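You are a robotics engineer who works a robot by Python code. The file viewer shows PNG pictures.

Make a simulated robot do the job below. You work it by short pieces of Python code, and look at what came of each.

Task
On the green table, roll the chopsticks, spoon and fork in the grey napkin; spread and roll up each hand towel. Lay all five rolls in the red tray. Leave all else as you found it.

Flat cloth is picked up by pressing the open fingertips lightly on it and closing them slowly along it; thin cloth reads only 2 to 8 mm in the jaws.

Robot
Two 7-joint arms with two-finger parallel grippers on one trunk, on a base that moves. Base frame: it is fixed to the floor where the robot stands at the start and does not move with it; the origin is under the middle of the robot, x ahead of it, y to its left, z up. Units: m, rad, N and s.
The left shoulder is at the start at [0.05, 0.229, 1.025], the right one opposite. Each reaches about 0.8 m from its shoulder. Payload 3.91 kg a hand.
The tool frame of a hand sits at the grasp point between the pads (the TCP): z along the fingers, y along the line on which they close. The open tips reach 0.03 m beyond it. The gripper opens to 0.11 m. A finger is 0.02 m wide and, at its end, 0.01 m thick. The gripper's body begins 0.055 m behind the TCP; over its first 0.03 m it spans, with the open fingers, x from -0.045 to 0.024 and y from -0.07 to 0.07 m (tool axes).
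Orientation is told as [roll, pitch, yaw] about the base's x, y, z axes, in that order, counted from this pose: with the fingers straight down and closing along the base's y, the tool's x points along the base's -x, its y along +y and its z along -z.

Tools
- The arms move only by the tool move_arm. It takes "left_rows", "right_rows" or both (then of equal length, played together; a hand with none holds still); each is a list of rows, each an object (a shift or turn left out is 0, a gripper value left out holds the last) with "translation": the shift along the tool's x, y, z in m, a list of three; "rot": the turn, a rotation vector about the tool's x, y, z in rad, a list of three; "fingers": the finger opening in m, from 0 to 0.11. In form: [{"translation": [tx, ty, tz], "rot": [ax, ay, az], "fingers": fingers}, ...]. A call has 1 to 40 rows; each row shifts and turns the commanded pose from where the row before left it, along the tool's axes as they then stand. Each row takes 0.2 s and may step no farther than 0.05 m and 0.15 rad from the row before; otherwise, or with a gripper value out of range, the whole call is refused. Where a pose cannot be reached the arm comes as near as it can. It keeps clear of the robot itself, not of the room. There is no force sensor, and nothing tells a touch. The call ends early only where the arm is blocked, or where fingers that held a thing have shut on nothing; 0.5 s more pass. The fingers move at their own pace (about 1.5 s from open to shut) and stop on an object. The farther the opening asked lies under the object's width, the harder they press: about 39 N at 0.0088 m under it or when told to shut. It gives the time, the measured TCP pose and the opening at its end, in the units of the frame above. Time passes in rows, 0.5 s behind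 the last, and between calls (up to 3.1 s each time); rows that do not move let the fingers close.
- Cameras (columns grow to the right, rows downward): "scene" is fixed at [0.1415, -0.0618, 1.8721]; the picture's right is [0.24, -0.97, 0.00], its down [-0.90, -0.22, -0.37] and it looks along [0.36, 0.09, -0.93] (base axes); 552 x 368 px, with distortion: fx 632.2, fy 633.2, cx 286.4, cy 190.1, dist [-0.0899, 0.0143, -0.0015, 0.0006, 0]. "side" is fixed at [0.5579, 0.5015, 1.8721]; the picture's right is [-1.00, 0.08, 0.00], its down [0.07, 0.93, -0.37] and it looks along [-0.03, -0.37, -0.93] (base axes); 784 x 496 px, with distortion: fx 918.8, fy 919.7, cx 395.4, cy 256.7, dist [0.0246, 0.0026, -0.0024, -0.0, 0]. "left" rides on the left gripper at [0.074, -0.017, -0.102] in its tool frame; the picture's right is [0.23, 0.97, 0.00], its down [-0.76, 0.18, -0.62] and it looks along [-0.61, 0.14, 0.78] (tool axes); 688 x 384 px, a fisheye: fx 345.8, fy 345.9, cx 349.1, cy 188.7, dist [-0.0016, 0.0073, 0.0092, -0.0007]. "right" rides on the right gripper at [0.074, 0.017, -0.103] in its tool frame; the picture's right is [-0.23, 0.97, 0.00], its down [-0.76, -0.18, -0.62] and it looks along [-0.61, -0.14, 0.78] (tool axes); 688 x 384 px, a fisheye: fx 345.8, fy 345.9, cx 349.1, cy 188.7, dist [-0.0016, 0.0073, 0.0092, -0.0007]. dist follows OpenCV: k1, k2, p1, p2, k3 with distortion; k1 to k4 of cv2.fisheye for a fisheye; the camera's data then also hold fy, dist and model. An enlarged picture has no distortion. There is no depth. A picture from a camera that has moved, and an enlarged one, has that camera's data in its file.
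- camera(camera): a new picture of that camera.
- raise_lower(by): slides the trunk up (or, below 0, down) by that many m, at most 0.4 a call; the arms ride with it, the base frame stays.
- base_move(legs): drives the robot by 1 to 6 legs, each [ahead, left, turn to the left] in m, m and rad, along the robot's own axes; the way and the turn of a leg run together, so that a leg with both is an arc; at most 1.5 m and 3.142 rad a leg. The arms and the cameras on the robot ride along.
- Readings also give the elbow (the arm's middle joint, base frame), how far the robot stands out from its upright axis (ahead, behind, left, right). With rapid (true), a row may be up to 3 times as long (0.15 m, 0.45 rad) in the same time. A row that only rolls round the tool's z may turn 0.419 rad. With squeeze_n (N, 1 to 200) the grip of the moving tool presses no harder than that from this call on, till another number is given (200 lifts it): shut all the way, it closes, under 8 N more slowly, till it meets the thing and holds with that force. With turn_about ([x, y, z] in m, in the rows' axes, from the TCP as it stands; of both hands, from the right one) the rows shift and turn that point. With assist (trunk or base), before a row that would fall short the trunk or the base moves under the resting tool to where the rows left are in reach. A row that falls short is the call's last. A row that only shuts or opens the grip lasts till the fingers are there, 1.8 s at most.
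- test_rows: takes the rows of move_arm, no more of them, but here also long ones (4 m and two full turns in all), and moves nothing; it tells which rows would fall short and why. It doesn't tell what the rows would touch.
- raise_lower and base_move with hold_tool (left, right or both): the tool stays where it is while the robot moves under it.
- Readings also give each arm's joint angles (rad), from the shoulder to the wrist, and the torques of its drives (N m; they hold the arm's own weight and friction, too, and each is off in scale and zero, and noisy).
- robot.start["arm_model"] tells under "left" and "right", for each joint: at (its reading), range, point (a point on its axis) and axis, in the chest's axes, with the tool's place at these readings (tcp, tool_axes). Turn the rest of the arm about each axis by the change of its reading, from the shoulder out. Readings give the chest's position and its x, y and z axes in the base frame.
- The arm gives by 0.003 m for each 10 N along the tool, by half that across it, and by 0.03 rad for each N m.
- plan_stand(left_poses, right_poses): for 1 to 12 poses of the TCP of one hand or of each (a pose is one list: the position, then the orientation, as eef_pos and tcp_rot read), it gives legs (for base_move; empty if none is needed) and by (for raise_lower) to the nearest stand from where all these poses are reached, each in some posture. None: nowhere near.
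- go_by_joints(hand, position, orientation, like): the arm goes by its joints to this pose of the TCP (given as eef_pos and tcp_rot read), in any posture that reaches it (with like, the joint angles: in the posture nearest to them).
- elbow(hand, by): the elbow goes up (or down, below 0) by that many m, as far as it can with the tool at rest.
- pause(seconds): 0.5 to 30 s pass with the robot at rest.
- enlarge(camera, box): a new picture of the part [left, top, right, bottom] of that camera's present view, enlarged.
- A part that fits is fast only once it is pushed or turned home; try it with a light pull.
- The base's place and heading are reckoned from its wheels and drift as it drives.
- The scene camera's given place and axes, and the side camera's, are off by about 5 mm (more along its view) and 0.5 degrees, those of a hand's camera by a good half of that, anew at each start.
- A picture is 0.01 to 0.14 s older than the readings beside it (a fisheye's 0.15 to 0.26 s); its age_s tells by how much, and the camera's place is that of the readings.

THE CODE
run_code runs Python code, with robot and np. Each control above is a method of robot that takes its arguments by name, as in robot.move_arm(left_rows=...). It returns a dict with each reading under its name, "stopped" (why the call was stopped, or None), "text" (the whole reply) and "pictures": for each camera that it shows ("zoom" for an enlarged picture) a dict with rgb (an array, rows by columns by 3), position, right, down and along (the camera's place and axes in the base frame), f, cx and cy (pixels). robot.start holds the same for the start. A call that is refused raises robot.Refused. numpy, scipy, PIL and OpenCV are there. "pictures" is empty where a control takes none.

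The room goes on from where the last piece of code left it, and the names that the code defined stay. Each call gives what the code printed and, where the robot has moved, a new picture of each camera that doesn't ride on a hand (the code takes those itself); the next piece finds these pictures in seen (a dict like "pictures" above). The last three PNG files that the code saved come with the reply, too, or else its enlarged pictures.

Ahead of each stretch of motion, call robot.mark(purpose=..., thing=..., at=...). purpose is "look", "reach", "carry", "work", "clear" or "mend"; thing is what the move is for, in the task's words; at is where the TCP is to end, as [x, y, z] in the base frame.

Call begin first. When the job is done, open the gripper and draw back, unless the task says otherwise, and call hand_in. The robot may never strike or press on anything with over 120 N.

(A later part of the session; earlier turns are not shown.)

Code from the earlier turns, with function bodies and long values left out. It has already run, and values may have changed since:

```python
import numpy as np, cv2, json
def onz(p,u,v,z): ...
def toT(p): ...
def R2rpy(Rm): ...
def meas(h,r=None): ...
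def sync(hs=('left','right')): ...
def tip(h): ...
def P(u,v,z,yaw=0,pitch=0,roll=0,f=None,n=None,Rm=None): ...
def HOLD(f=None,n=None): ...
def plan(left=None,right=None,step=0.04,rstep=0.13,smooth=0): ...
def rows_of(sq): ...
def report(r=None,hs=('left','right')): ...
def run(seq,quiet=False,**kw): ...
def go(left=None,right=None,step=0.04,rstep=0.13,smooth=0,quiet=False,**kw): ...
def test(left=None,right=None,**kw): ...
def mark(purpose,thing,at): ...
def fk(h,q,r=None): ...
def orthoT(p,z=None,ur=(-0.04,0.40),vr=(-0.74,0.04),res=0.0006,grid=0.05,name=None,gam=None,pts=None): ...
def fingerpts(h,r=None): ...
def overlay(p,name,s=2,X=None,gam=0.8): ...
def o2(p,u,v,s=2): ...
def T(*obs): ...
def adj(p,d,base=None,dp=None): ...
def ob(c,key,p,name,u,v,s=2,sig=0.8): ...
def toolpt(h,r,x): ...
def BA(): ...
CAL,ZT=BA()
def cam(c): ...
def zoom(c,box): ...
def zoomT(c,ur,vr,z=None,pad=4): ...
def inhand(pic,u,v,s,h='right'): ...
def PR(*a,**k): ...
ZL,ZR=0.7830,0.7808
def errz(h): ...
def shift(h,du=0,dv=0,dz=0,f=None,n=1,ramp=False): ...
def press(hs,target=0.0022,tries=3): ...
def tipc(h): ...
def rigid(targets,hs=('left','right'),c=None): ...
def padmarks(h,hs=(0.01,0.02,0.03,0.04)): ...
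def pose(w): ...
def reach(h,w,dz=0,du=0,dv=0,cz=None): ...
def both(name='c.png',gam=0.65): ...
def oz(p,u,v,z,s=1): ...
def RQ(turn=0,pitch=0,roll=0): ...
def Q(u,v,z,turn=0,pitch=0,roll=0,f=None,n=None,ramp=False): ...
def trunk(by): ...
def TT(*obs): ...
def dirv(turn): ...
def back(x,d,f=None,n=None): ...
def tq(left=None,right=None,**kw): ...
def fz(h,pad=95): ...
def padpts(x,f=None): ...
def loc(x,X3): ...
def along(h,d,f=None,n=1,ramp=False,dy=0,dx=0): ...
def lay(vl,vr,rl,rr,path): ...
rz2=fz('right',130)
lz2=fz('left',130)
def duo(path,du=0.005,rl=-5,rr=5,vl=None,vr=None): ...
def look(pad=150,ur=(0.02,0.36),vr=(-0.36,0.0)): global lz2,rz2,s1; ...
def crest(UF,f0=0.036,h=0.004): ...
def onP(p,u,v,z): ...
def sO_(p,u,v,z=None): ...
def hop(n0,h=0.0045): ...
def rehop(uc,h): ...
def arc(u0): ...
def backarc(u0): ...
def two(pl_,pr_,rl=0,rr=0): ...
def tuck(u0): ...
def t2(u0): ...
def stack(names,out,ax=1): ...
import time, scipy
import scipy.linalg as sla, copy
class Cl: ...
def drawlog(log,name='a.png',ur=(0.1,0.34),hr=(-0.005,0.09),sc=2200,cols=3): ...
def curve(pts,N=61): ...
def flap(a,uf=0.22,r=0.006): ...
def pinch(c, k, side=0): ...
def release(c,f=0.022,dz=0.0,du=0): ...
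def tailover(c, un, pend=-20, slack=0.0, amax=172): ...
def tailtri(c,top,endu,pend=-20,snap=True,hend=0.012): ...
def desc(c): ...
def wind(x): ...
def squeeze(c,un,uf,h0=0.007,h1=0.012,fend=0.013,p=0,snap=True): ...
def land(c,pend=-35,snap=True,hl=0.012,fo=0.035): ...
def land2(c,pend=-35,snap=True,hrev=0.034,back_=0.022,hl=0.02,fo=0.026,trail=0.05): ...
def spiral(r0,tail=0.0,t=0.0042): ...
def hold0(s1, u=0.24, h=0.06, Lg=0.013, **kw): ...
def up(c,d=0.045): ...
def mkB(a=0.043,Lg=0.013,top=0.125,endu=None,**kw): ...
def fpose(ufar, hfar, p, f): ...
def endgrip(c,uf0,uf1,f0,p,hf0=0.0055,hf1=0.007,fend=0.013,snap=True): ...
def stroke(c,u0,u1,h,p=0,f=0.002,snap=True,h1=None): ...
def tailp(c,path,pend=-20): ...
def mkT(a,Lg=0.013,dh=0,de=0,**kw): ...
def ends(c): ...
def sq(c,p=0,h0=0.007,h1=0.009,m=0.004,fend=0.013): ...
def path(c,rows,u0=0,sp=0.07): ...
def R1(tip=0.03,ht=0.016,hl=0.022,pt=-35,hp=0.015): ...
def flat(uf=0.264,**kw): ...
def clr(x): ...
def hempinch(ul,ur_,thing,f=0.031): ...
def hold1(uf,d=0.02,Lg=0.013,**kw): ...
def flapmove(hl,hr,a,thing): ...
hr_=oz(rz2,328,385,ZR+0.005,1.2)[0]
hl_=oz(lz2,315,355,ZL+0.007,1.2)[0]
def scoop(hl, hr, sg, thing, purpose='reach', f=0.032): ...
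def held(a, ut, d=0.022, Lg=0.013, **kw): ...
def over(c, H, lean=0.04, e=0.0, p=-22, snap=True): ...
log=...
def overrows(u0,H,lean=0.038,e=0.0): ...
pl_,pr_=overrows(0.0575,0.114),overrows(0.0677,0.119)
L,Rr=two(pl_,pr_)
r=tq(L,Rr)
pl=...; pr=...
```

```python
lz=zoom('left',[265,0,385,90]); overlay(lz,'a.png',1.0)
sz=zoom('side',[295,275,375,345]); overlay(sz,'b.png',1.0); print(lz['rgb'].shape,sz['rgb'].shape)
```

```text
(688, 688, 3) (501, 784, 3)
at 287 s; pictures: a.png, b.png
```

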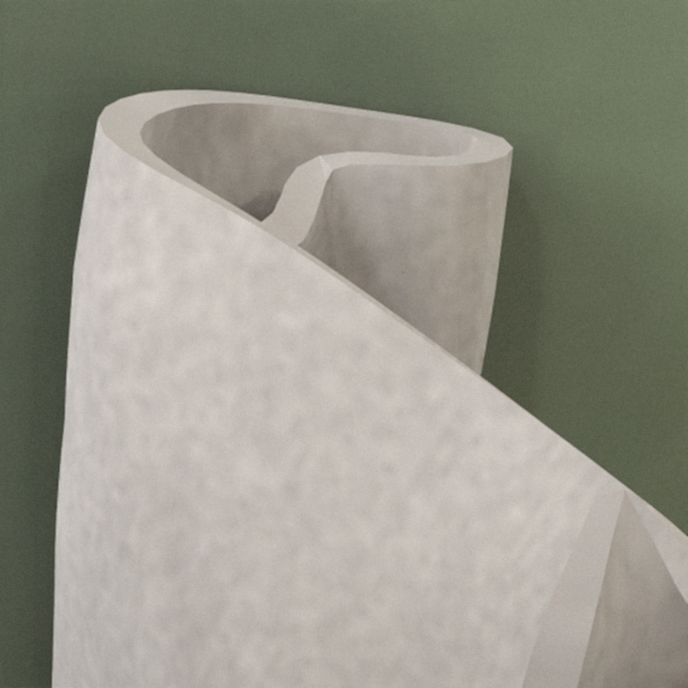

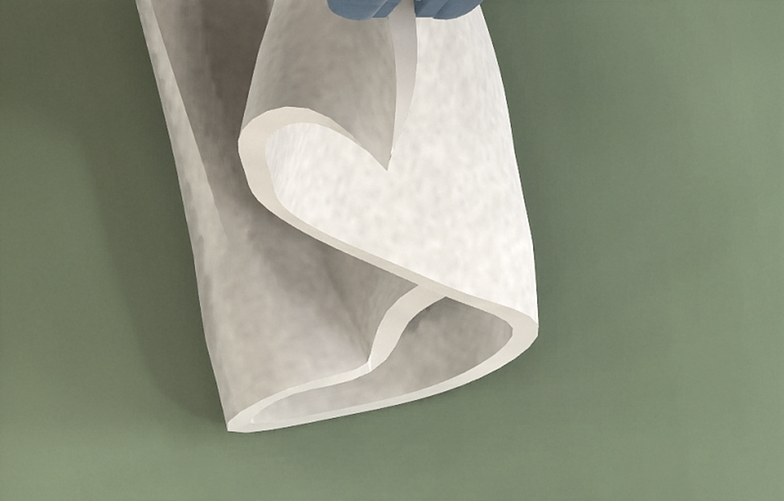

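```python
for a,b in (((325,160),(370,367)),((512,148),(228,428)),((100,118),(538,330))): TT((lz,*a),(sz,*b))
def onv(p,u,v,vv):
    a=toT(onz(p,u,v,0.7)); b=toT(onz(p,u,v,0.9)); t=(vv-a[1])/(b[1]-a[1]); x=a+t*(b-a); return np.round([x[0],x[2]-ZT],4).tolist()
print([onv(sz,*q,-0.055) for q in ((228,428),(290,385),(370,367),(390,318),(435,287),(538,330),(480,370),(400,405),(300,428))])
```

```text
[ 0.1949 -0.062   0.7916] [0.6 0.6]
[ 0.2202 -0.0573  0.788 ] [1.2 1.2]
[ 0.166  -0.0607  0.7992] [0.1 0.1]
[[0.2197, 0.0069], [0.2079, 0.0249], [0.1944, 0.0273], [0.1896, 0.0515], [0.1815, 0.0633], [0.1662, 0.0321], [0.1766, 0.0158], [0.1908, 0.004], [0.208, 0.0004]]
at 287 s; pictures: none, as the robot has not moved
```

```python
log=[]
for muc,lean,e in ((0.7,0.038,0),(1.1,0.038,0),(1.1,0.025,-0.01),(1.1,0.012,-0.016)):
    c=held(0.0555,0.062,muc=muc); c.th0[4:7]=0.24; c.wait(0.3); over(c,0.114,lean,e); log+=c.log
drawlog(log,ur=(0.15,0.33),hr=(-0.005,0.07),sc=1900,cols=5)
```

```text
at 287 s; pictures: a.png
```

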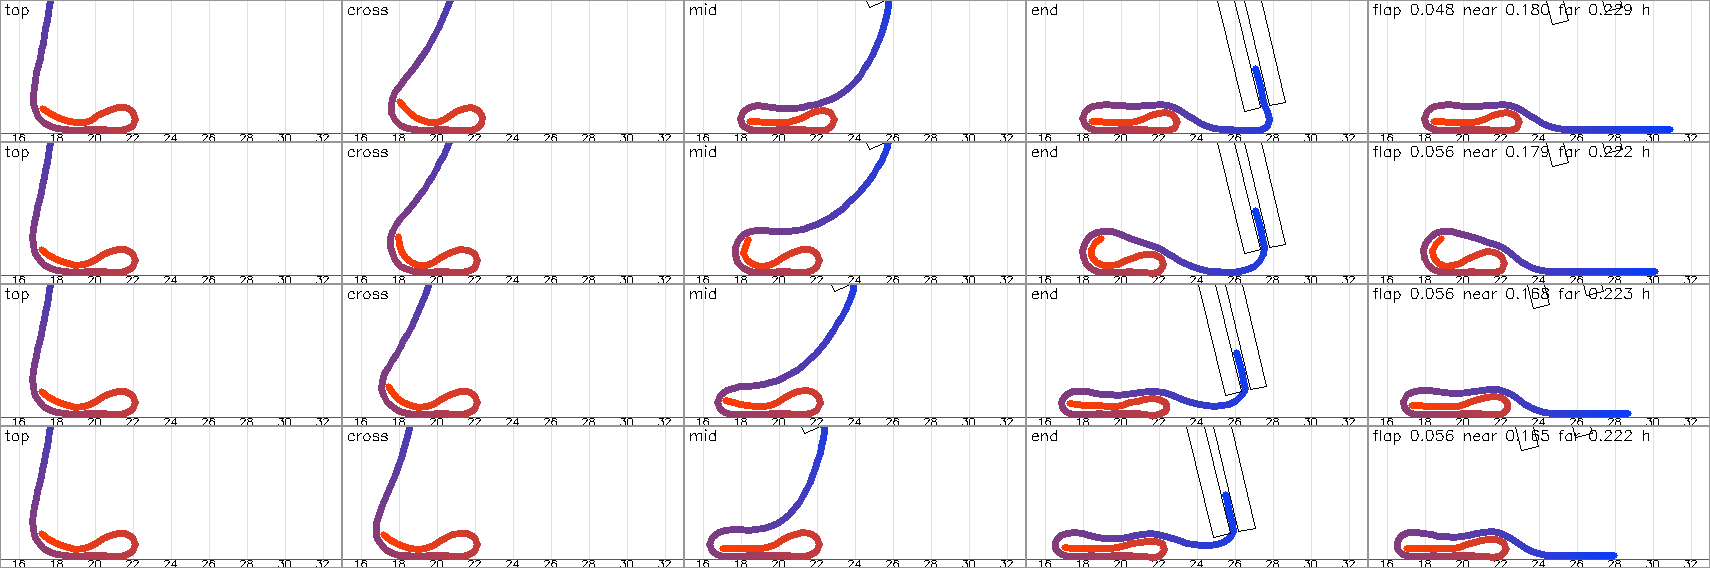

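```python
log=[]
c0=held(0.0555,0.062,muc=1.1); c0.th0[4:7]=0.36; c0.th0[0:3]=-0.12; c0.wait(0.3); u0=c0.hand[0]; H=0.116; ut=H+0.006
path(c0,[(ut*0.45,H*0.55,-11,None),(ut,H,-22,None),(ut+0.014,H,-22,None,'top')],u0,0.12)
for rows in ([(ut+0.025,0.10,-22,None),(ut+0.045,0.08,-22,None,'a'),(ut+0.075,0.073,-22,None,'b'),(ut+0.094,0.014,-13,None,'end')],
             [(ut+0.02,0.10,-22,None),(ut+0.04,0.075,-22,None,'a'),(ut+0.078,0.068,-22,None,'b'),(ut+0.096,0.014,-13,None,'end')],
             [(ut+0.03,0.10,-22,None),(ut+0.055,0.078,-22,None,'a'),(ut+0.082,0.074,-22,None,'b'),(ut+0.10,0.014,-13,None,'end')]):
    c=copy.deepcopy(c0); path(c,rows,u0,0.1); release(c,0.02,dz=0.004); up(c); c.snap(desc(c)[:33]); log+=c.log
drawlog(log,ur=(0.15,0.33),hr=(-0.005,0.07),sc=1900,cols=5)
```

```text
at 287 s; pictures: a.png
```

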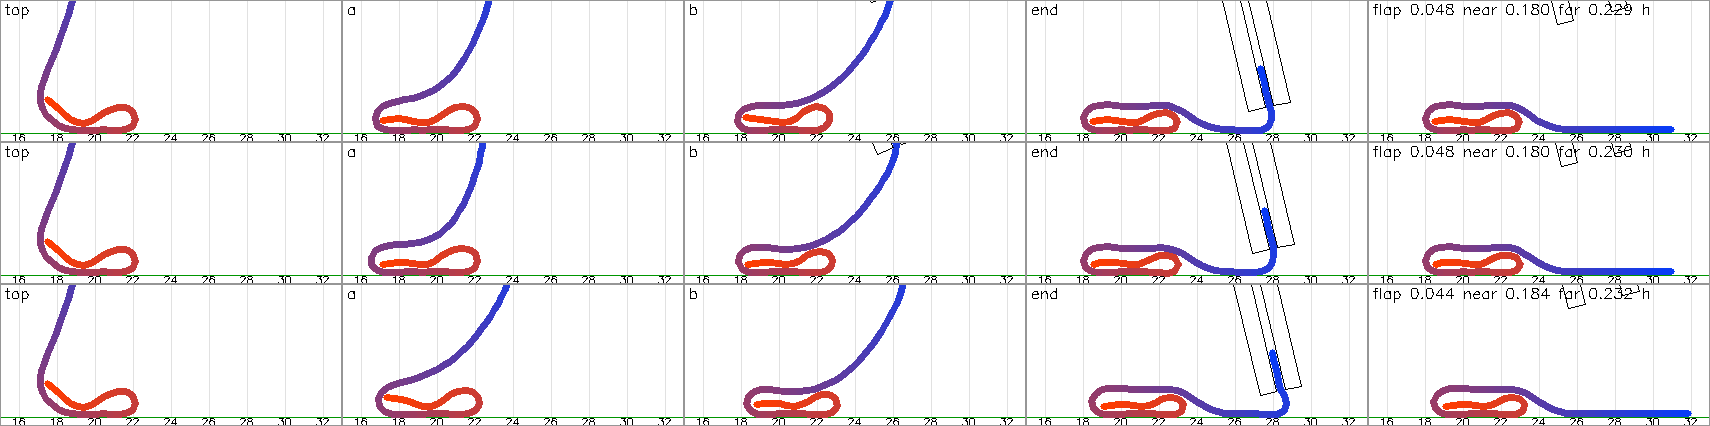

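```python
L,Rr=two([(0.196,0.099,-24,None,1),(0.216,0.076,-24,None,2)],[(0.211,0.104,-24,None,1),(0.231,0.081,-24,None,2)]); print([clr(x) for x in Rr])
mark('work','white hand towel',L[-1]); go(L,Rr,quiet=True)
def prof(box=(285,270,385,350)):
    global sz,pl,pr
    pl,pr=both('a.png',0.8); sz=zoom('side',box); overlay(sz,'b.png',1.0)
prof()
```

```text
[0.028, 0.027]
at 289 s; pictures: scene, side, a.png, b.png
```

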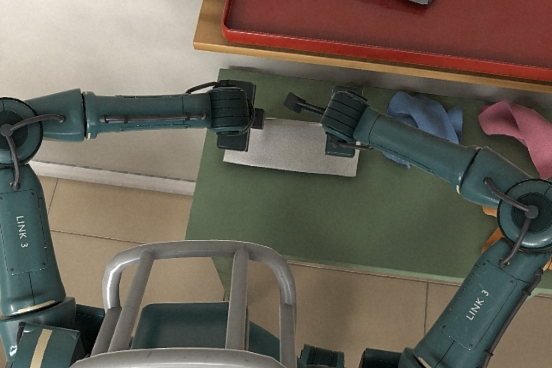

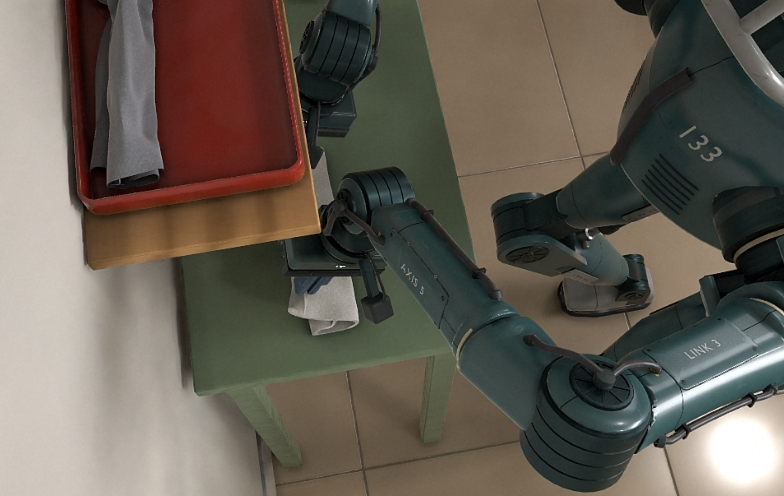

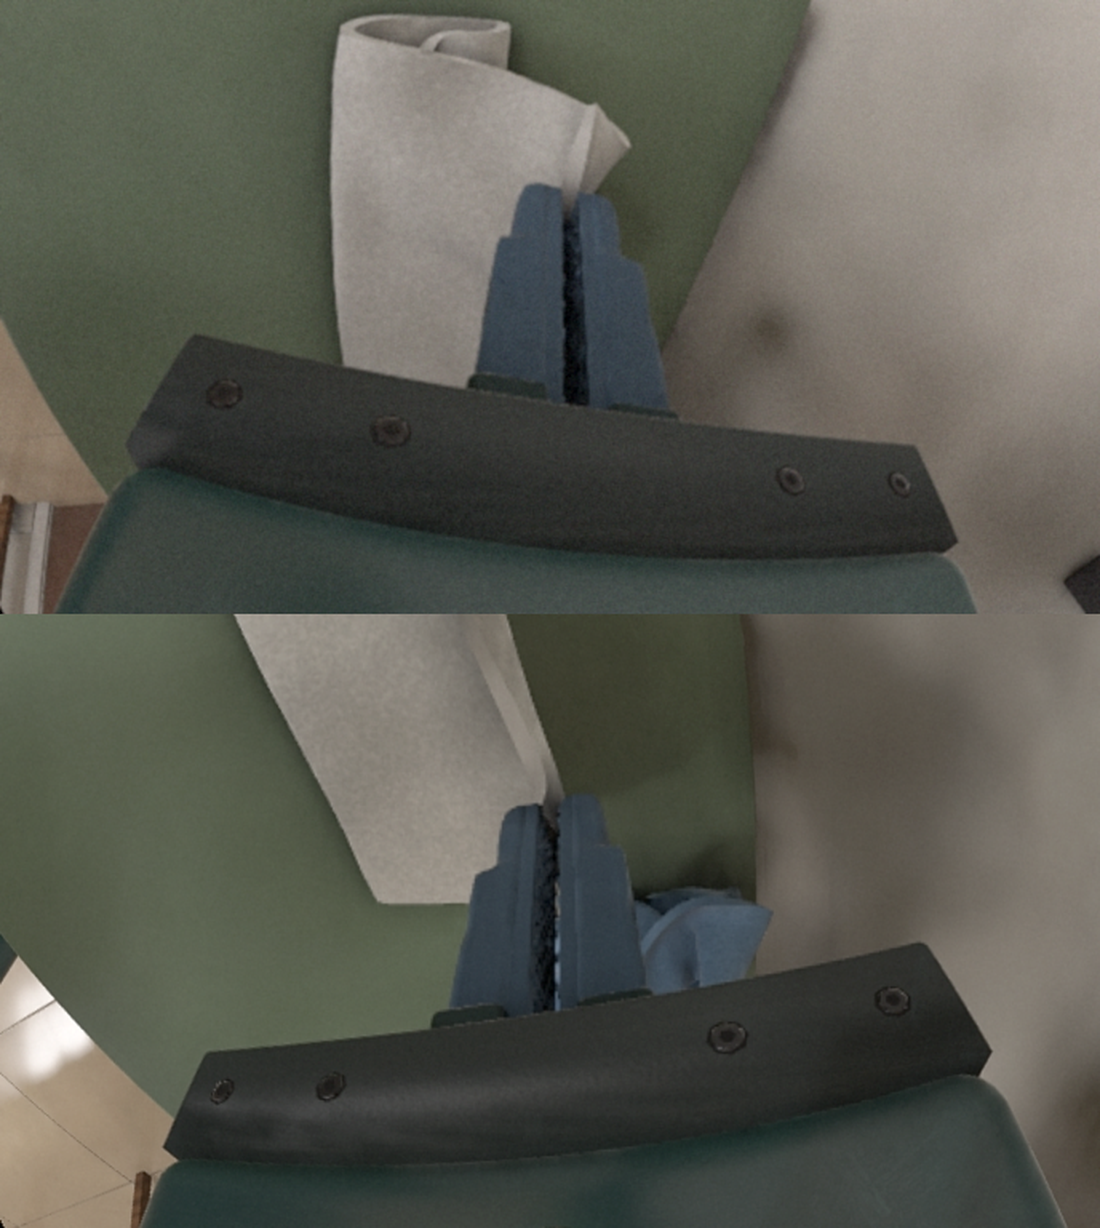

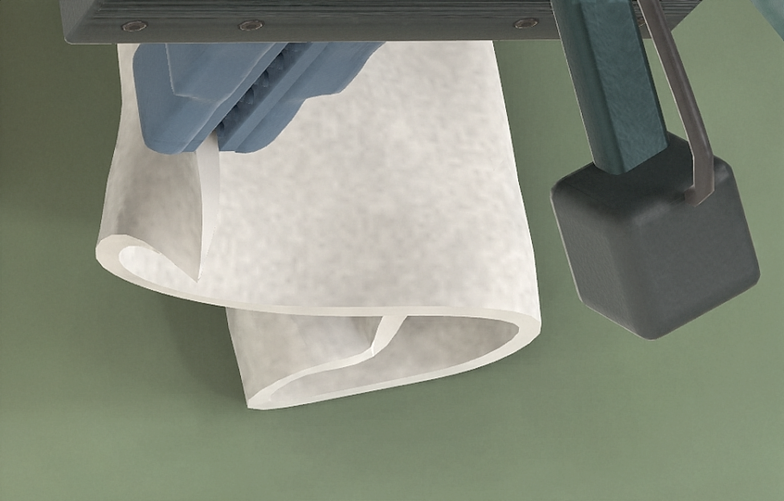

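```python
s1=zoomT('scene',(0.1,0.32),(-0.34,-0.02)); orthoT(s1,ZT+0.01,(0.1,0.32),(-0.34,-0.02),0.0003,0.02,name='a.png',gam=0.9)
lz=zoom('left',[195,0,335,90]); overlay(lz,'b.png',1.3)
```

```text
at 289 s; pictures: a.png, b.png
```

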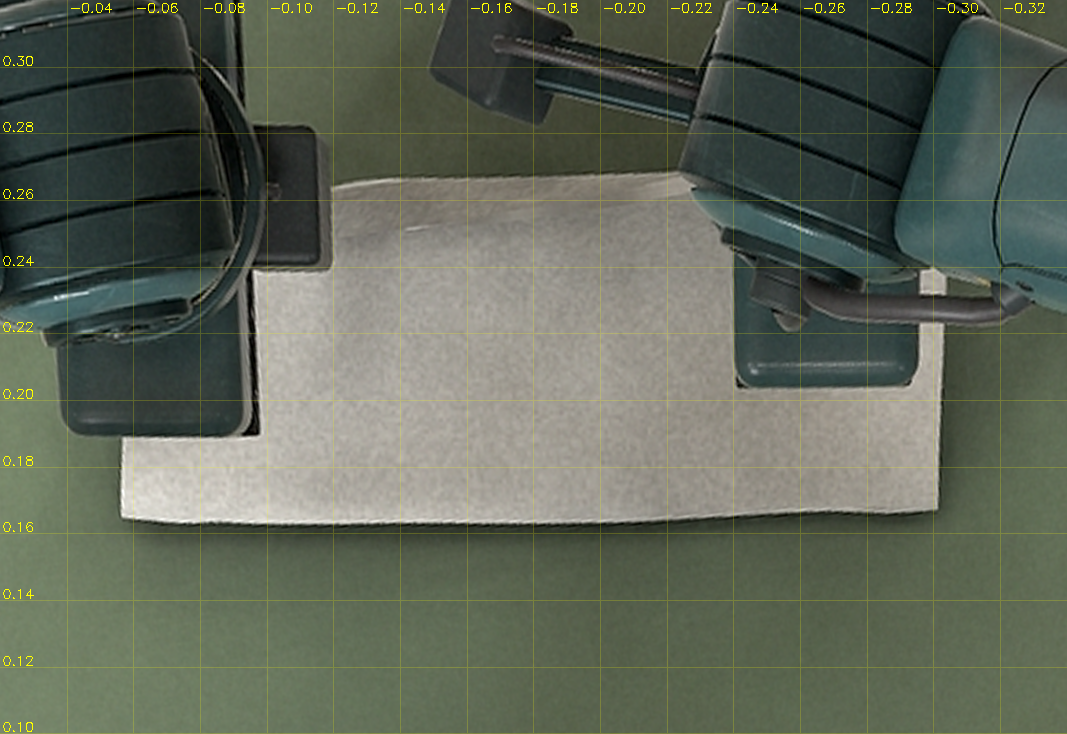

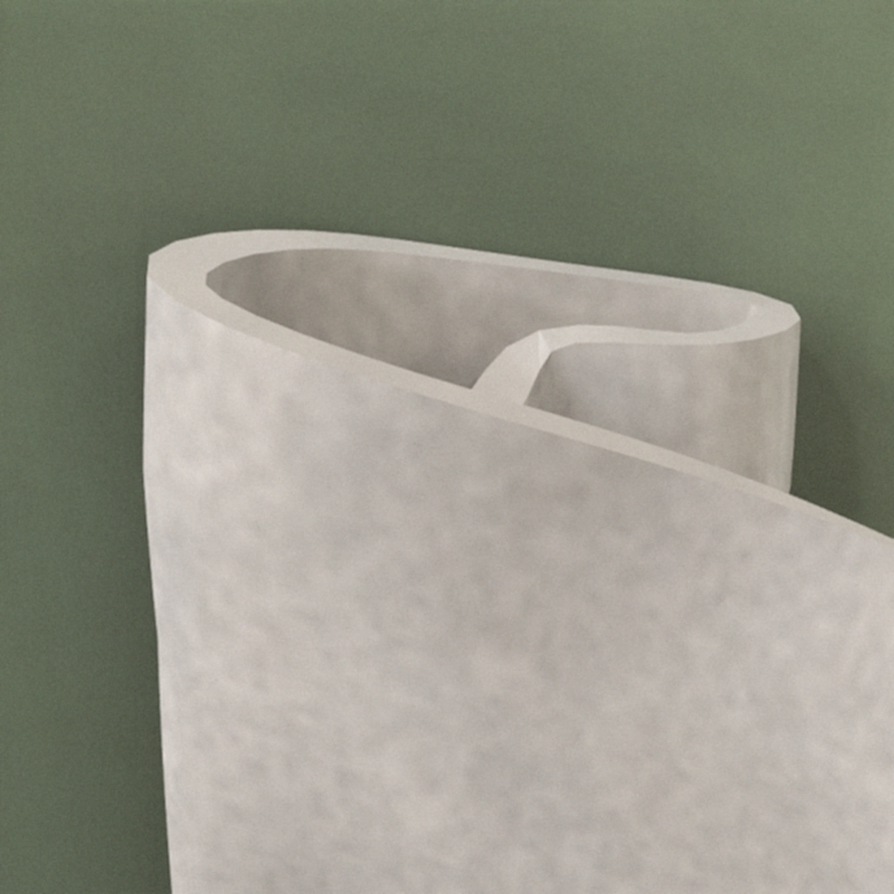

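```python
VR=-0.258
L,Rr=two([(0.235,0.074,-25,None,2)],[(0.268,0.079,-27,None,2)]); print([clr(x) for x in Rr])
mark('work','white hand towel',L[-1]); go(L,Rr,quiet=True)
prof(); s1=zoomT('scene',(0.1,0.32),(-0.34,-0.02)); orthoT(s1,ZT+0.01,(0.1,0.32),(-0.34,-0.02),0.0003,0.02,name='c.png',gam=0.9)
```

```text
[0.022]
at 290 s; pictures: scene, side, a.png, b.png, c.png
```

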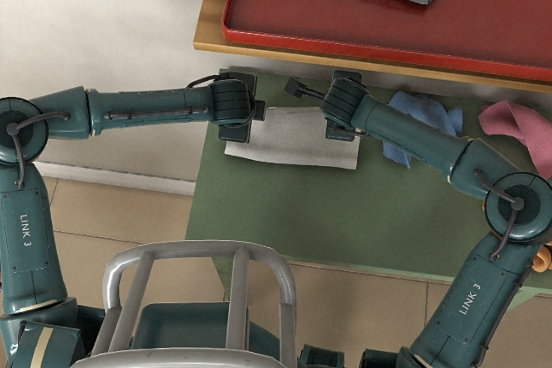

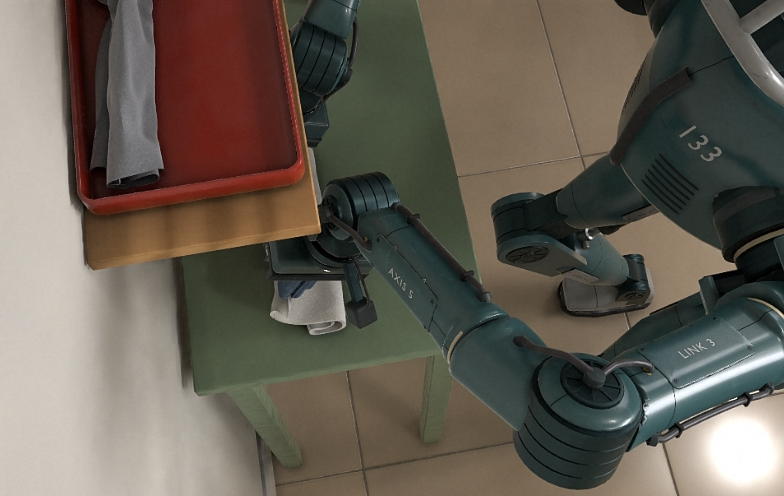

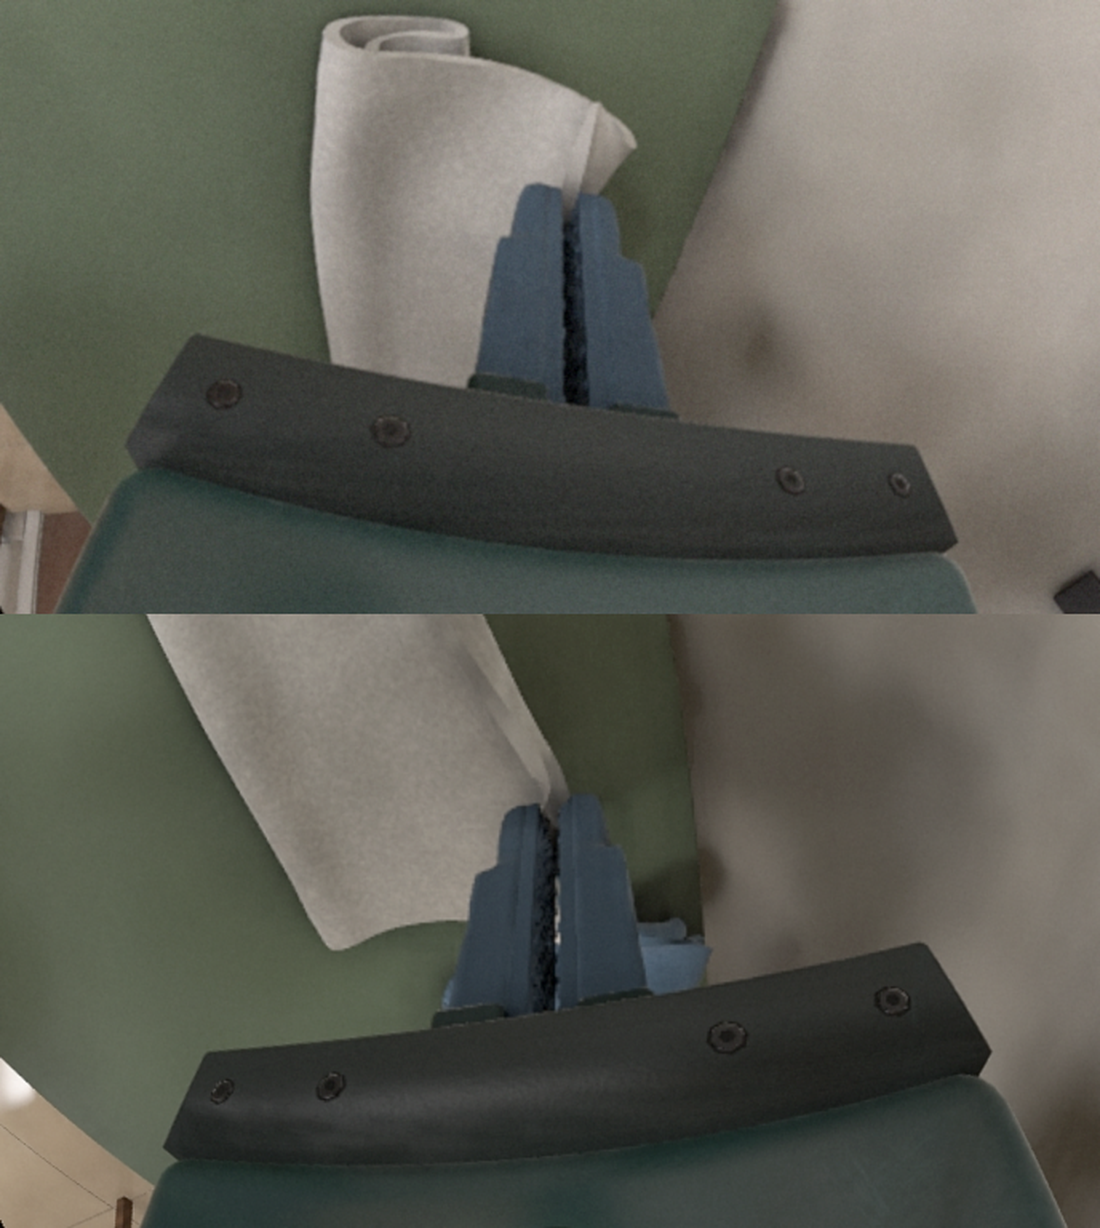

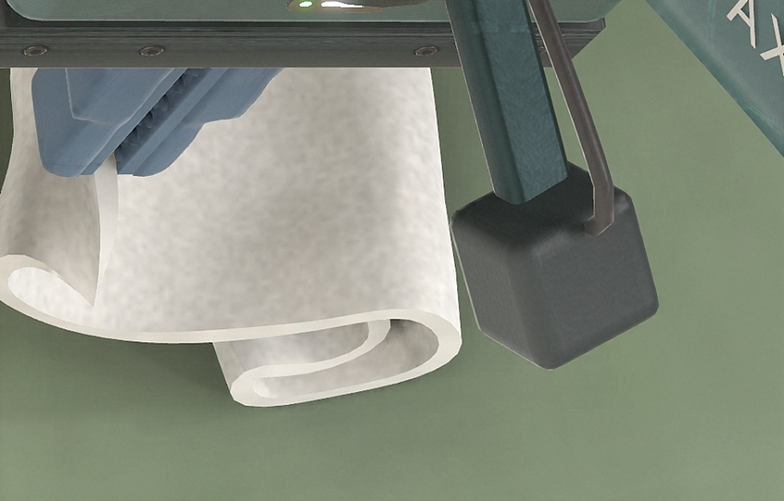

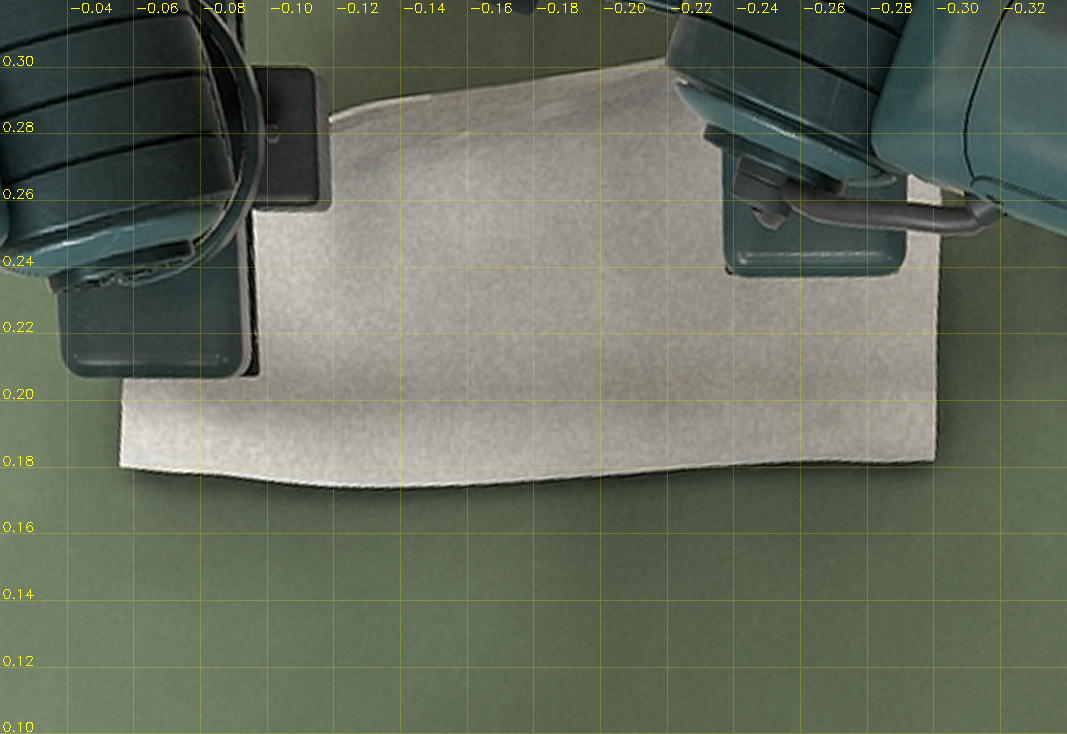

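```python
L,Rr=two([(0.248,0.045,-17,None,1),(0.253,0.016,-8,None,2)],[(0.280,0.047,-18,None,1),(0.283,0.016,-8,None,2)]); print([clr(x) for x in Rr])
mark('work','white hand towel',L[-1]); go(L,Rr,quiet=True)
L,Rr=two([(0.253,0.021,-8,0.022,2),(0.248,0.046,-8,0.03,1),(0.205,0.05,-2,0.06,2)],[(0.283,0.021,-8,0.022,2),(0.275,0.046,-8,0.03,1),(0.215,0.05,-2,0.06,2)]); print([clr(x) for x in Rr])
mark('clear','white hand towel',L[-1]); go(L,Rr,squeeze_n=200)
look(190,ur=(0.1,0.37))
```

```text
[0.038, 0.06]
[0.055, 0.03, 0.024]
left tip [ 0.205  -0.0931  0.8331] err mm [-0.1  0.9  0.1] rot err [ 0.    -0.003  0.001] open 0.0599 q [1.9, 0.29, -1.98, 1.41, 1.91, -1.31, -0.55] tq [15.28, -0.1, 5.64, -2.44, -0.09, -0.03, -0.06] elb [0.026  0.1463 1.1159]
right tip [ 0.2157 -0.2587  0.8307] err mm [ 0.7 -0.6 -0.1] rot err [-0.002 -0.     0.005] open 0.06 q [1.92, 0.38, -2.03, 1.43, -1.22, 1.29, -0.64] tq [14.69, 0.25, 5.49, -1.83, 0.0, -0.09, -0.25] elb [ 0.0166 -0.4796  1.12  ]
t 292.8 stopped None chest z 1.0256
at 293 s; pictures: scene, side, a.png, b.png, c.png
```

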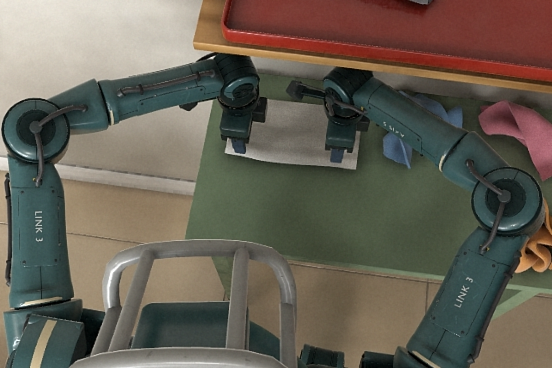

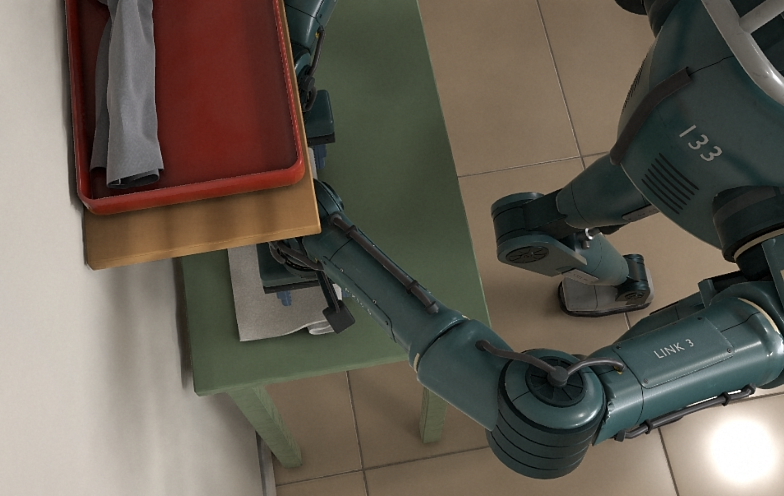

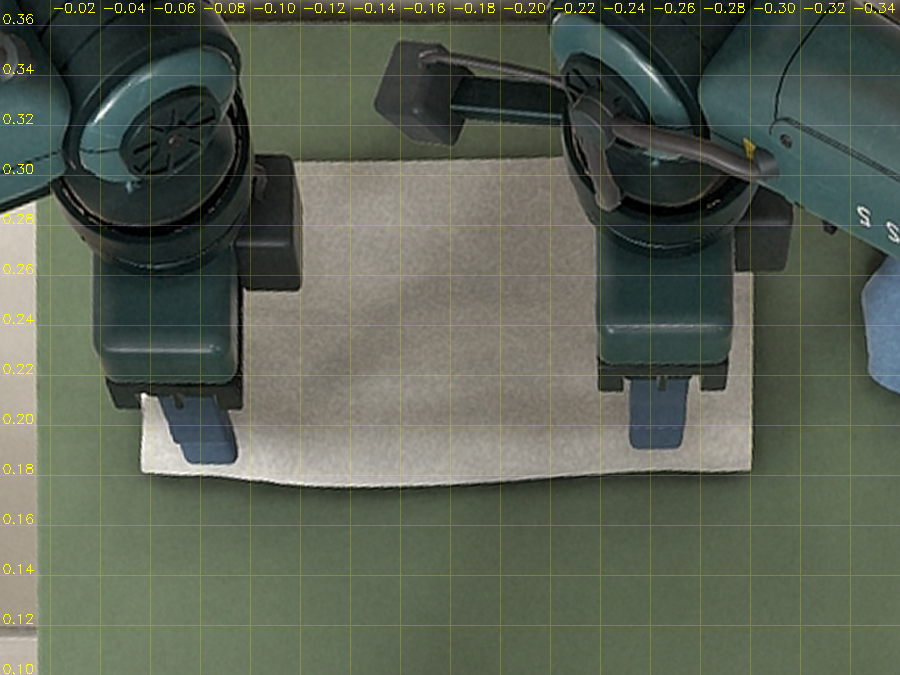

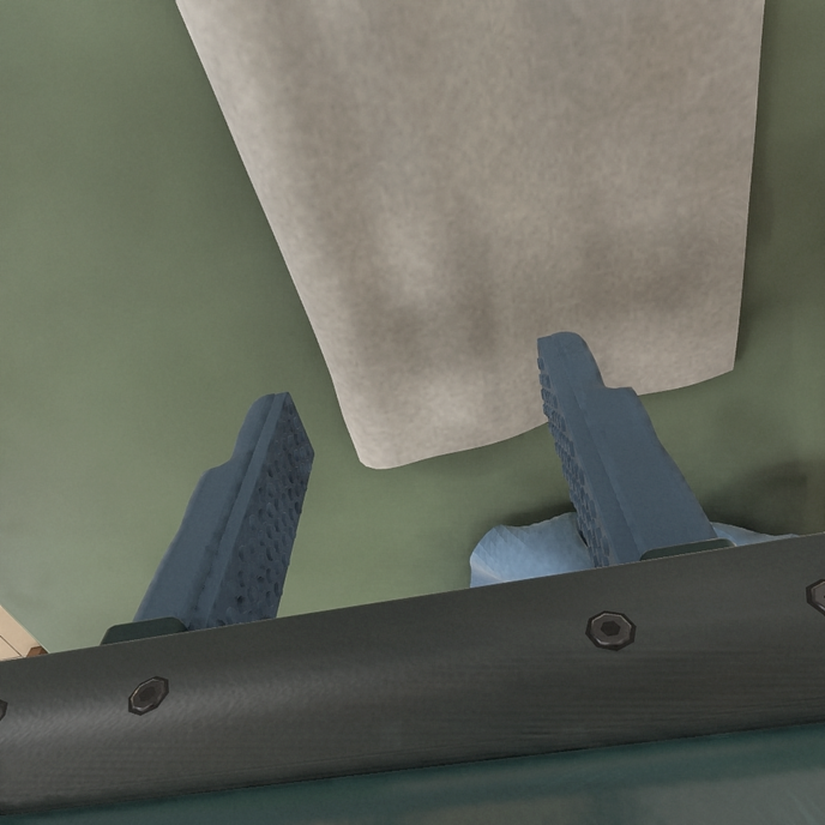

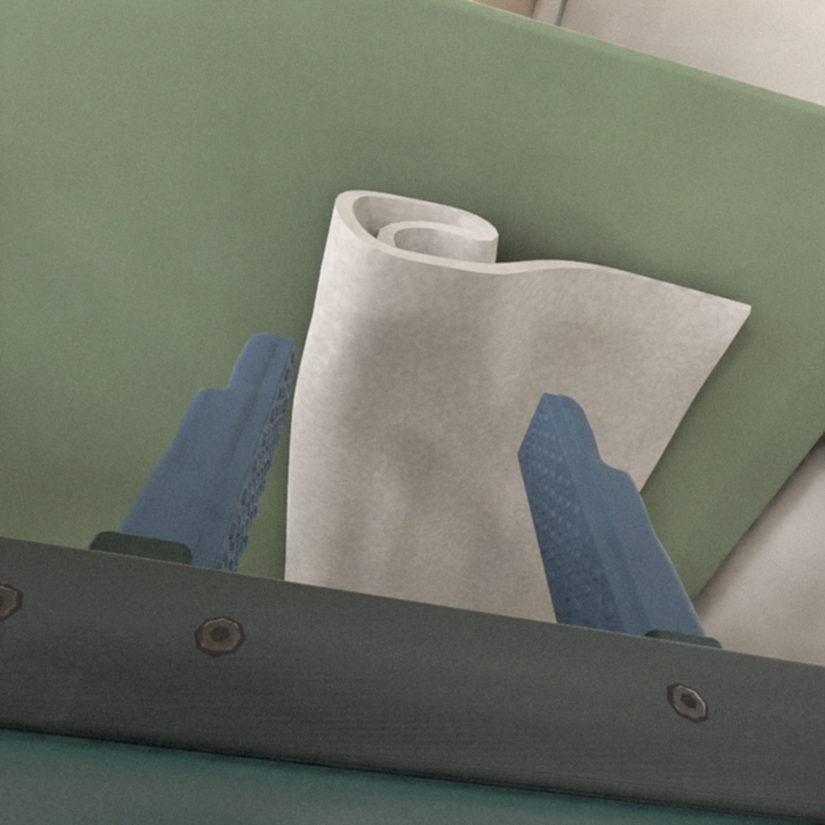

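```python
print('R near',[oz(rz2,*p,ZR+0.009,1.2).tolist() for p in ((270,240),(320,350),(358,460))],'tail',oz(rz2,742,300,ZR+0.004,1.2))
print('L near',[oz(lz2,*p,ZL+0.011,1.2).tolist() for p in ((335,200),(308,330),(290,450))],'far',oz(lz2,498,238,ZL+0.006,1.2),'tail',oz(lz2,690,410,ZL+0.004,1.2))
log=[]; t=time.time()
for Lg,muc in ((0.011,1.1),(0.013,0.8)):
    cb=mkT(0.048,Lg=Lg,muc=muc)
    for h0,h1,m in ((0.003,0.004,0.006),(0.0045,0.006,0.006),(0.007,0.009,0.006)):
        c=copy.deepcopy(cb); sq(c,0,h0,h1,m); c.snap('h %.4f'%h0); path(c,[(0,0.05,0,None,'up')],c.hand[0],0.1); log+=c.log
print(time.time()-t); drawlog(log,ur=(0.15,0.26),hr=(-0.005,0.09),sc=2400,cols=6)
```

```text
R near [[0.1837, -0.2239, 0.7898], [0.1866, -0.2582, 0.7898], [0.1861, -0.3013, 0.7898]] tail [ 0.3175 -0.2759  0.7848]
L near [[0.1785, -0.0614, 0.794], [0.176, -0.0986, 0.794], [0.1753, -0.1433, 0.794]] far [ 0.2244 -0.0625  0.789 ] tail [ 0.3092 -0.1036  0.787 ]
9.577931880950928
at 293 s; pictures: a.png
```

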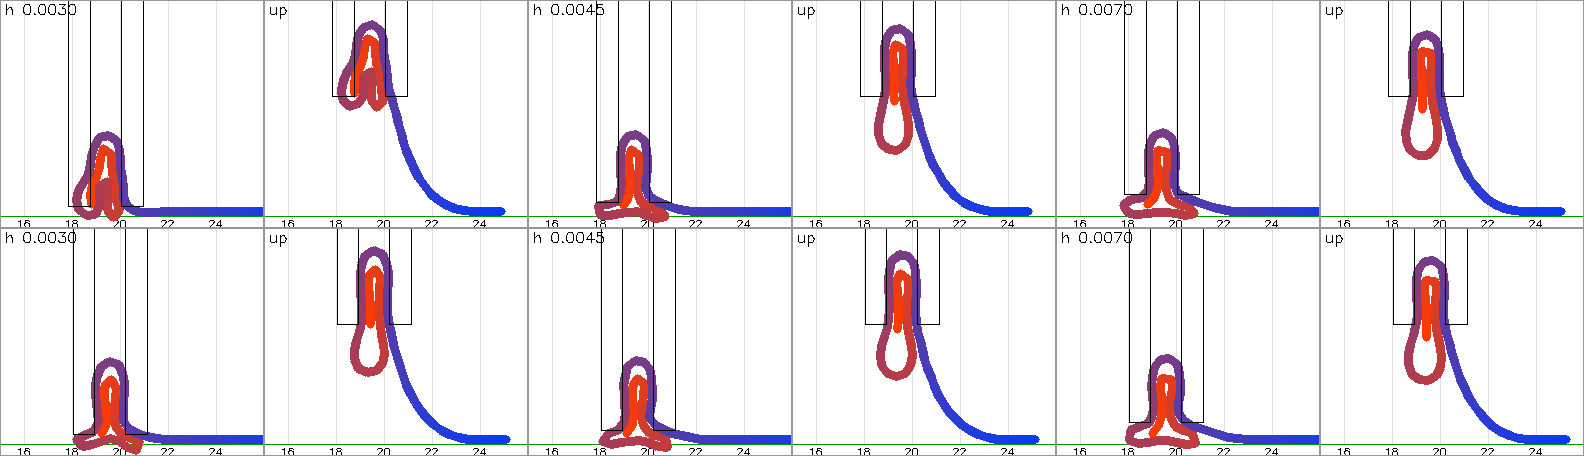

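```python
VL,VR=-0.095,-0.261
def bundle(nl,fl,nr,fr_,thing,h0=0.005,h1=0.008,N=12,ml=0.004,mf=0.007):
    def rows(n_,f_,dh):
        c=(n_-ml+f_+mf)/2; f=f_+mf-n_+ml
        return [(c,0.028,0,f,1),(c,h0+dh,0,f,2),(c,h1+dh-0.001,0,0.022,5,True)],[(c,h1+dh,0,0.0,1)]
    a,a2=rows(nl,fl,0.0004); b,b2=rows(nr,fr_,0)
    L,Rr=two(a,b); mark('reach',thing,L[-1]); go(L,Rr,quiet=True,squeeze_n=200)
    L,Rr=two(a2,b2); go(L,Rr,squeeze_n=N)
bundle(0.176,0.224,0.1865,0.243,'white hand towel')
look(170,ur=(0.1,0.37))
```

```text
left tip [ 0.2017 -0.0945  0.7917] err mm [0.1 0.5 0.3] rot err [-0.001 -0.003  0.001] open 0.0177 q [1.83, 0.27, -2.01, 1.39, 1.9, -1.26, -0.55] tq [15.53, 1.22, 5.4, -1.91, -0.16, -0.21, -0.02] elb [0.0337 0.1414 1.095 ]
right tip [ 0.2165 -0.261   0.7888] err mm [ 0.3  0.1 -0. ] rot err [-0.003  0.002  0.005] open 0.0156 q [1.84, 0.36, -2.05, 1.39, -1.24, 1.26, -0.67] tq [15.14, 1.14, 5.21, -1.76, -0.03, 0.14, -0.2] elb [ 0.0251 -0.4754  1.0952]
t 301.9 stopped None chest z 1.0251
at 302 s; pictures: scene, side, a.png, b.png, c.png
```

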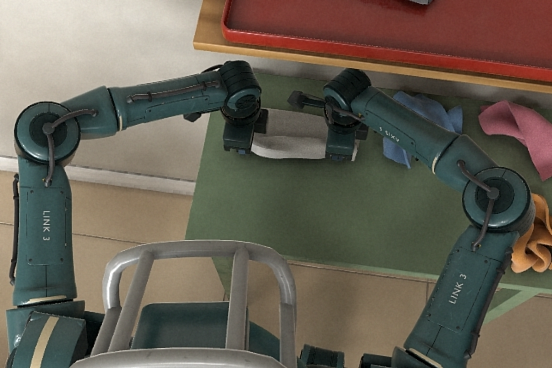

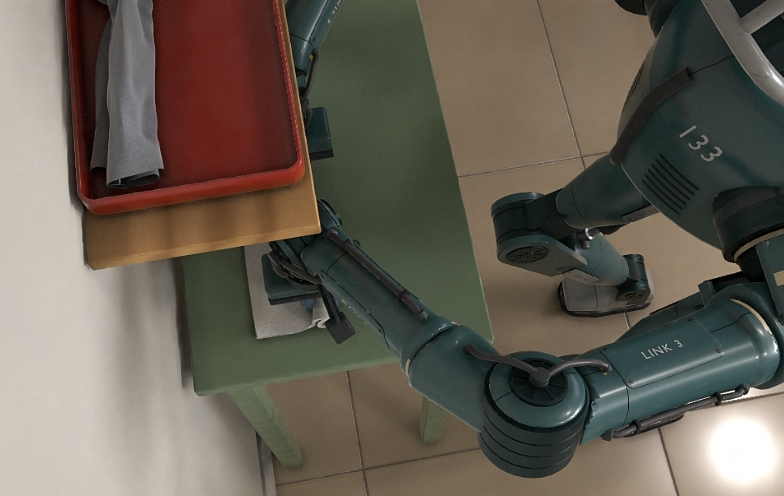

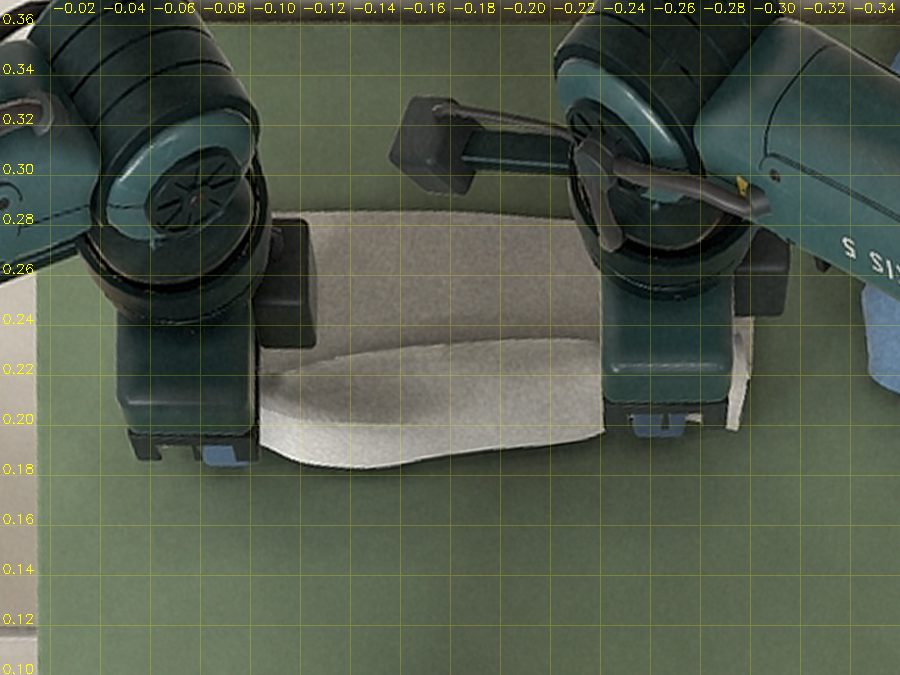

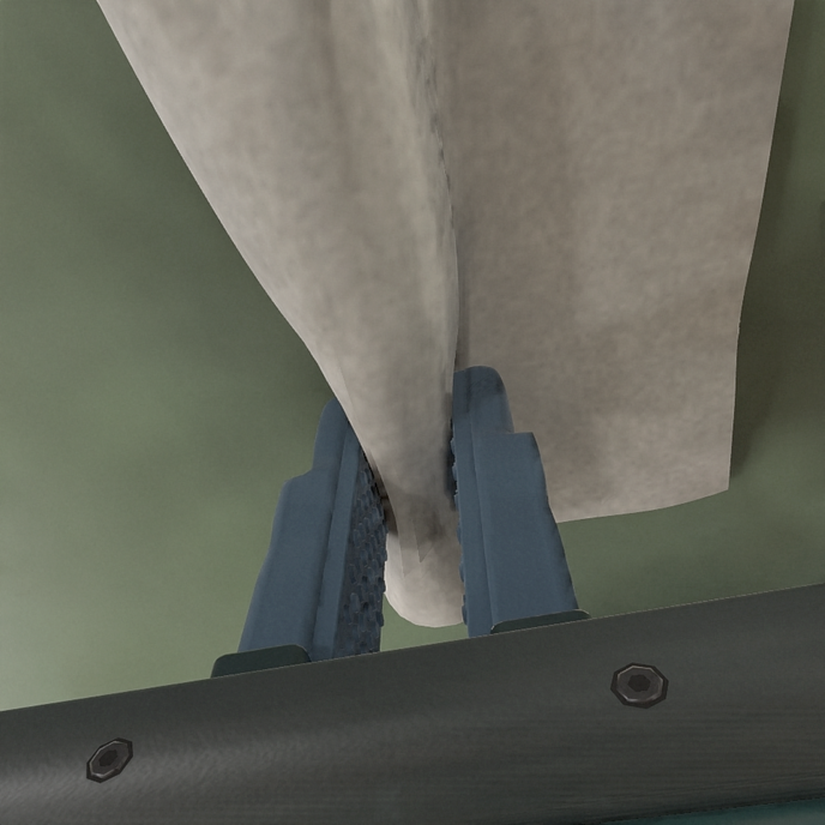

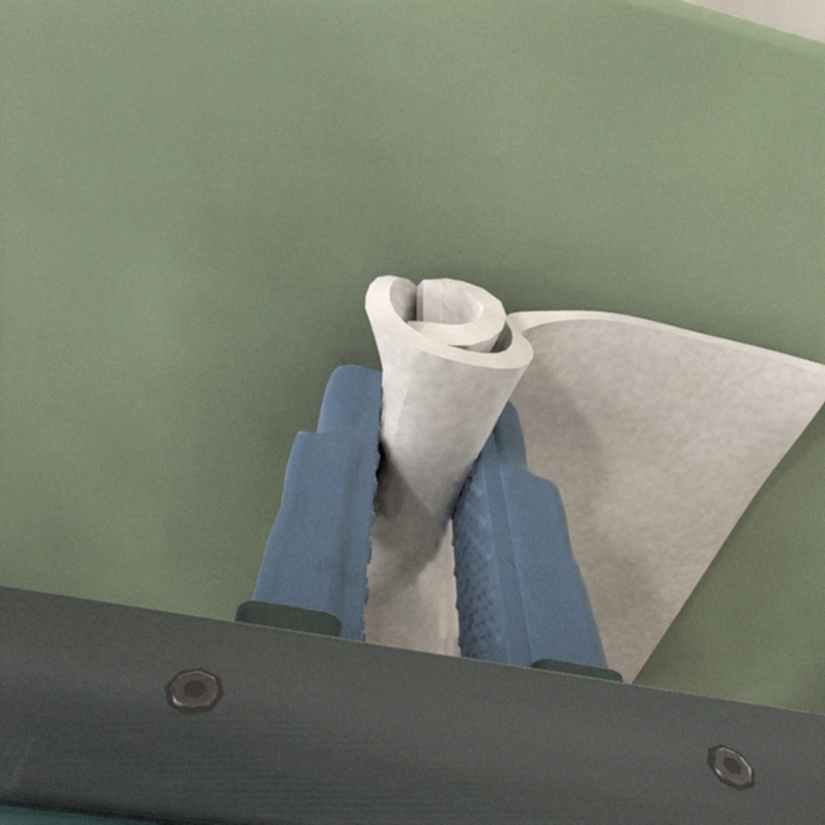

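```python
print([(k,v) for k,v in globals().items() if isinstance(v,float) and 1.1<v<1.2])
def absz(rowsL,rowsR=None,du=0.004,dz=-0.002,rl=0,rr=0):
    L=[Q(p[0],VL,p[1],0,p[2],rl,f=p[3],n=p[4],ramp=len(p)>5 and p[5]) for p in rowsL]
    Rr=[Q(p[0]+(du if rowsR is None else 0),VR,p[1]+dz,0,p[2],rr,f=p[3],n=p[4],ramp=len(p)>5 and p[5]) for p in (rowsR or rowsL)]
    return L,Rr
for pt in (-15,-25,-35):
    rows=[(0.17,0.83,-8,None,2),(0.10,0.92,-15,None,3),(0.09,1.15,pt,None,6),(0.13,1.25,pt,None,3),(0.205,1.23,pt,None,3),(0.24,1.185,pt,None,2),(0.28,1.167,pt,None,2),(0.25,1.16,pt-20,None,3)]
    L,Rr=absz(rows); print(pt,[reach('left',x) for x in L]); r=tq(L,Rr)
```

```text
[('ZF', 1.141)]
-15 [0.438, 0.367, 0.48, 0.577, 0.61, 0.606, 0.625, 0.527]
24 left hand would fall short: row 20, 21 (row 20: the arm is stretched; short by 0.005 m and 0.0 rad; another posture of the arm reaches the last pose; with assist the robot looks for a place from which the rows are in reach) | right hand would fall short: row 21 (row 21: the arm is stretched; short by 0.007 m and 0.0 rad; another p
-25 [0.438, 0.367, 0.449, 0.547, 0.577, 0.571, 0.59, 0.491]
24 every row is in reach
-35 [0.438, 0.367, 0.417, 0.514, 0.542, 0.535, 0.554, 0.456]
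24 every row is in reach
at 302 s; pictures: scene, side
```

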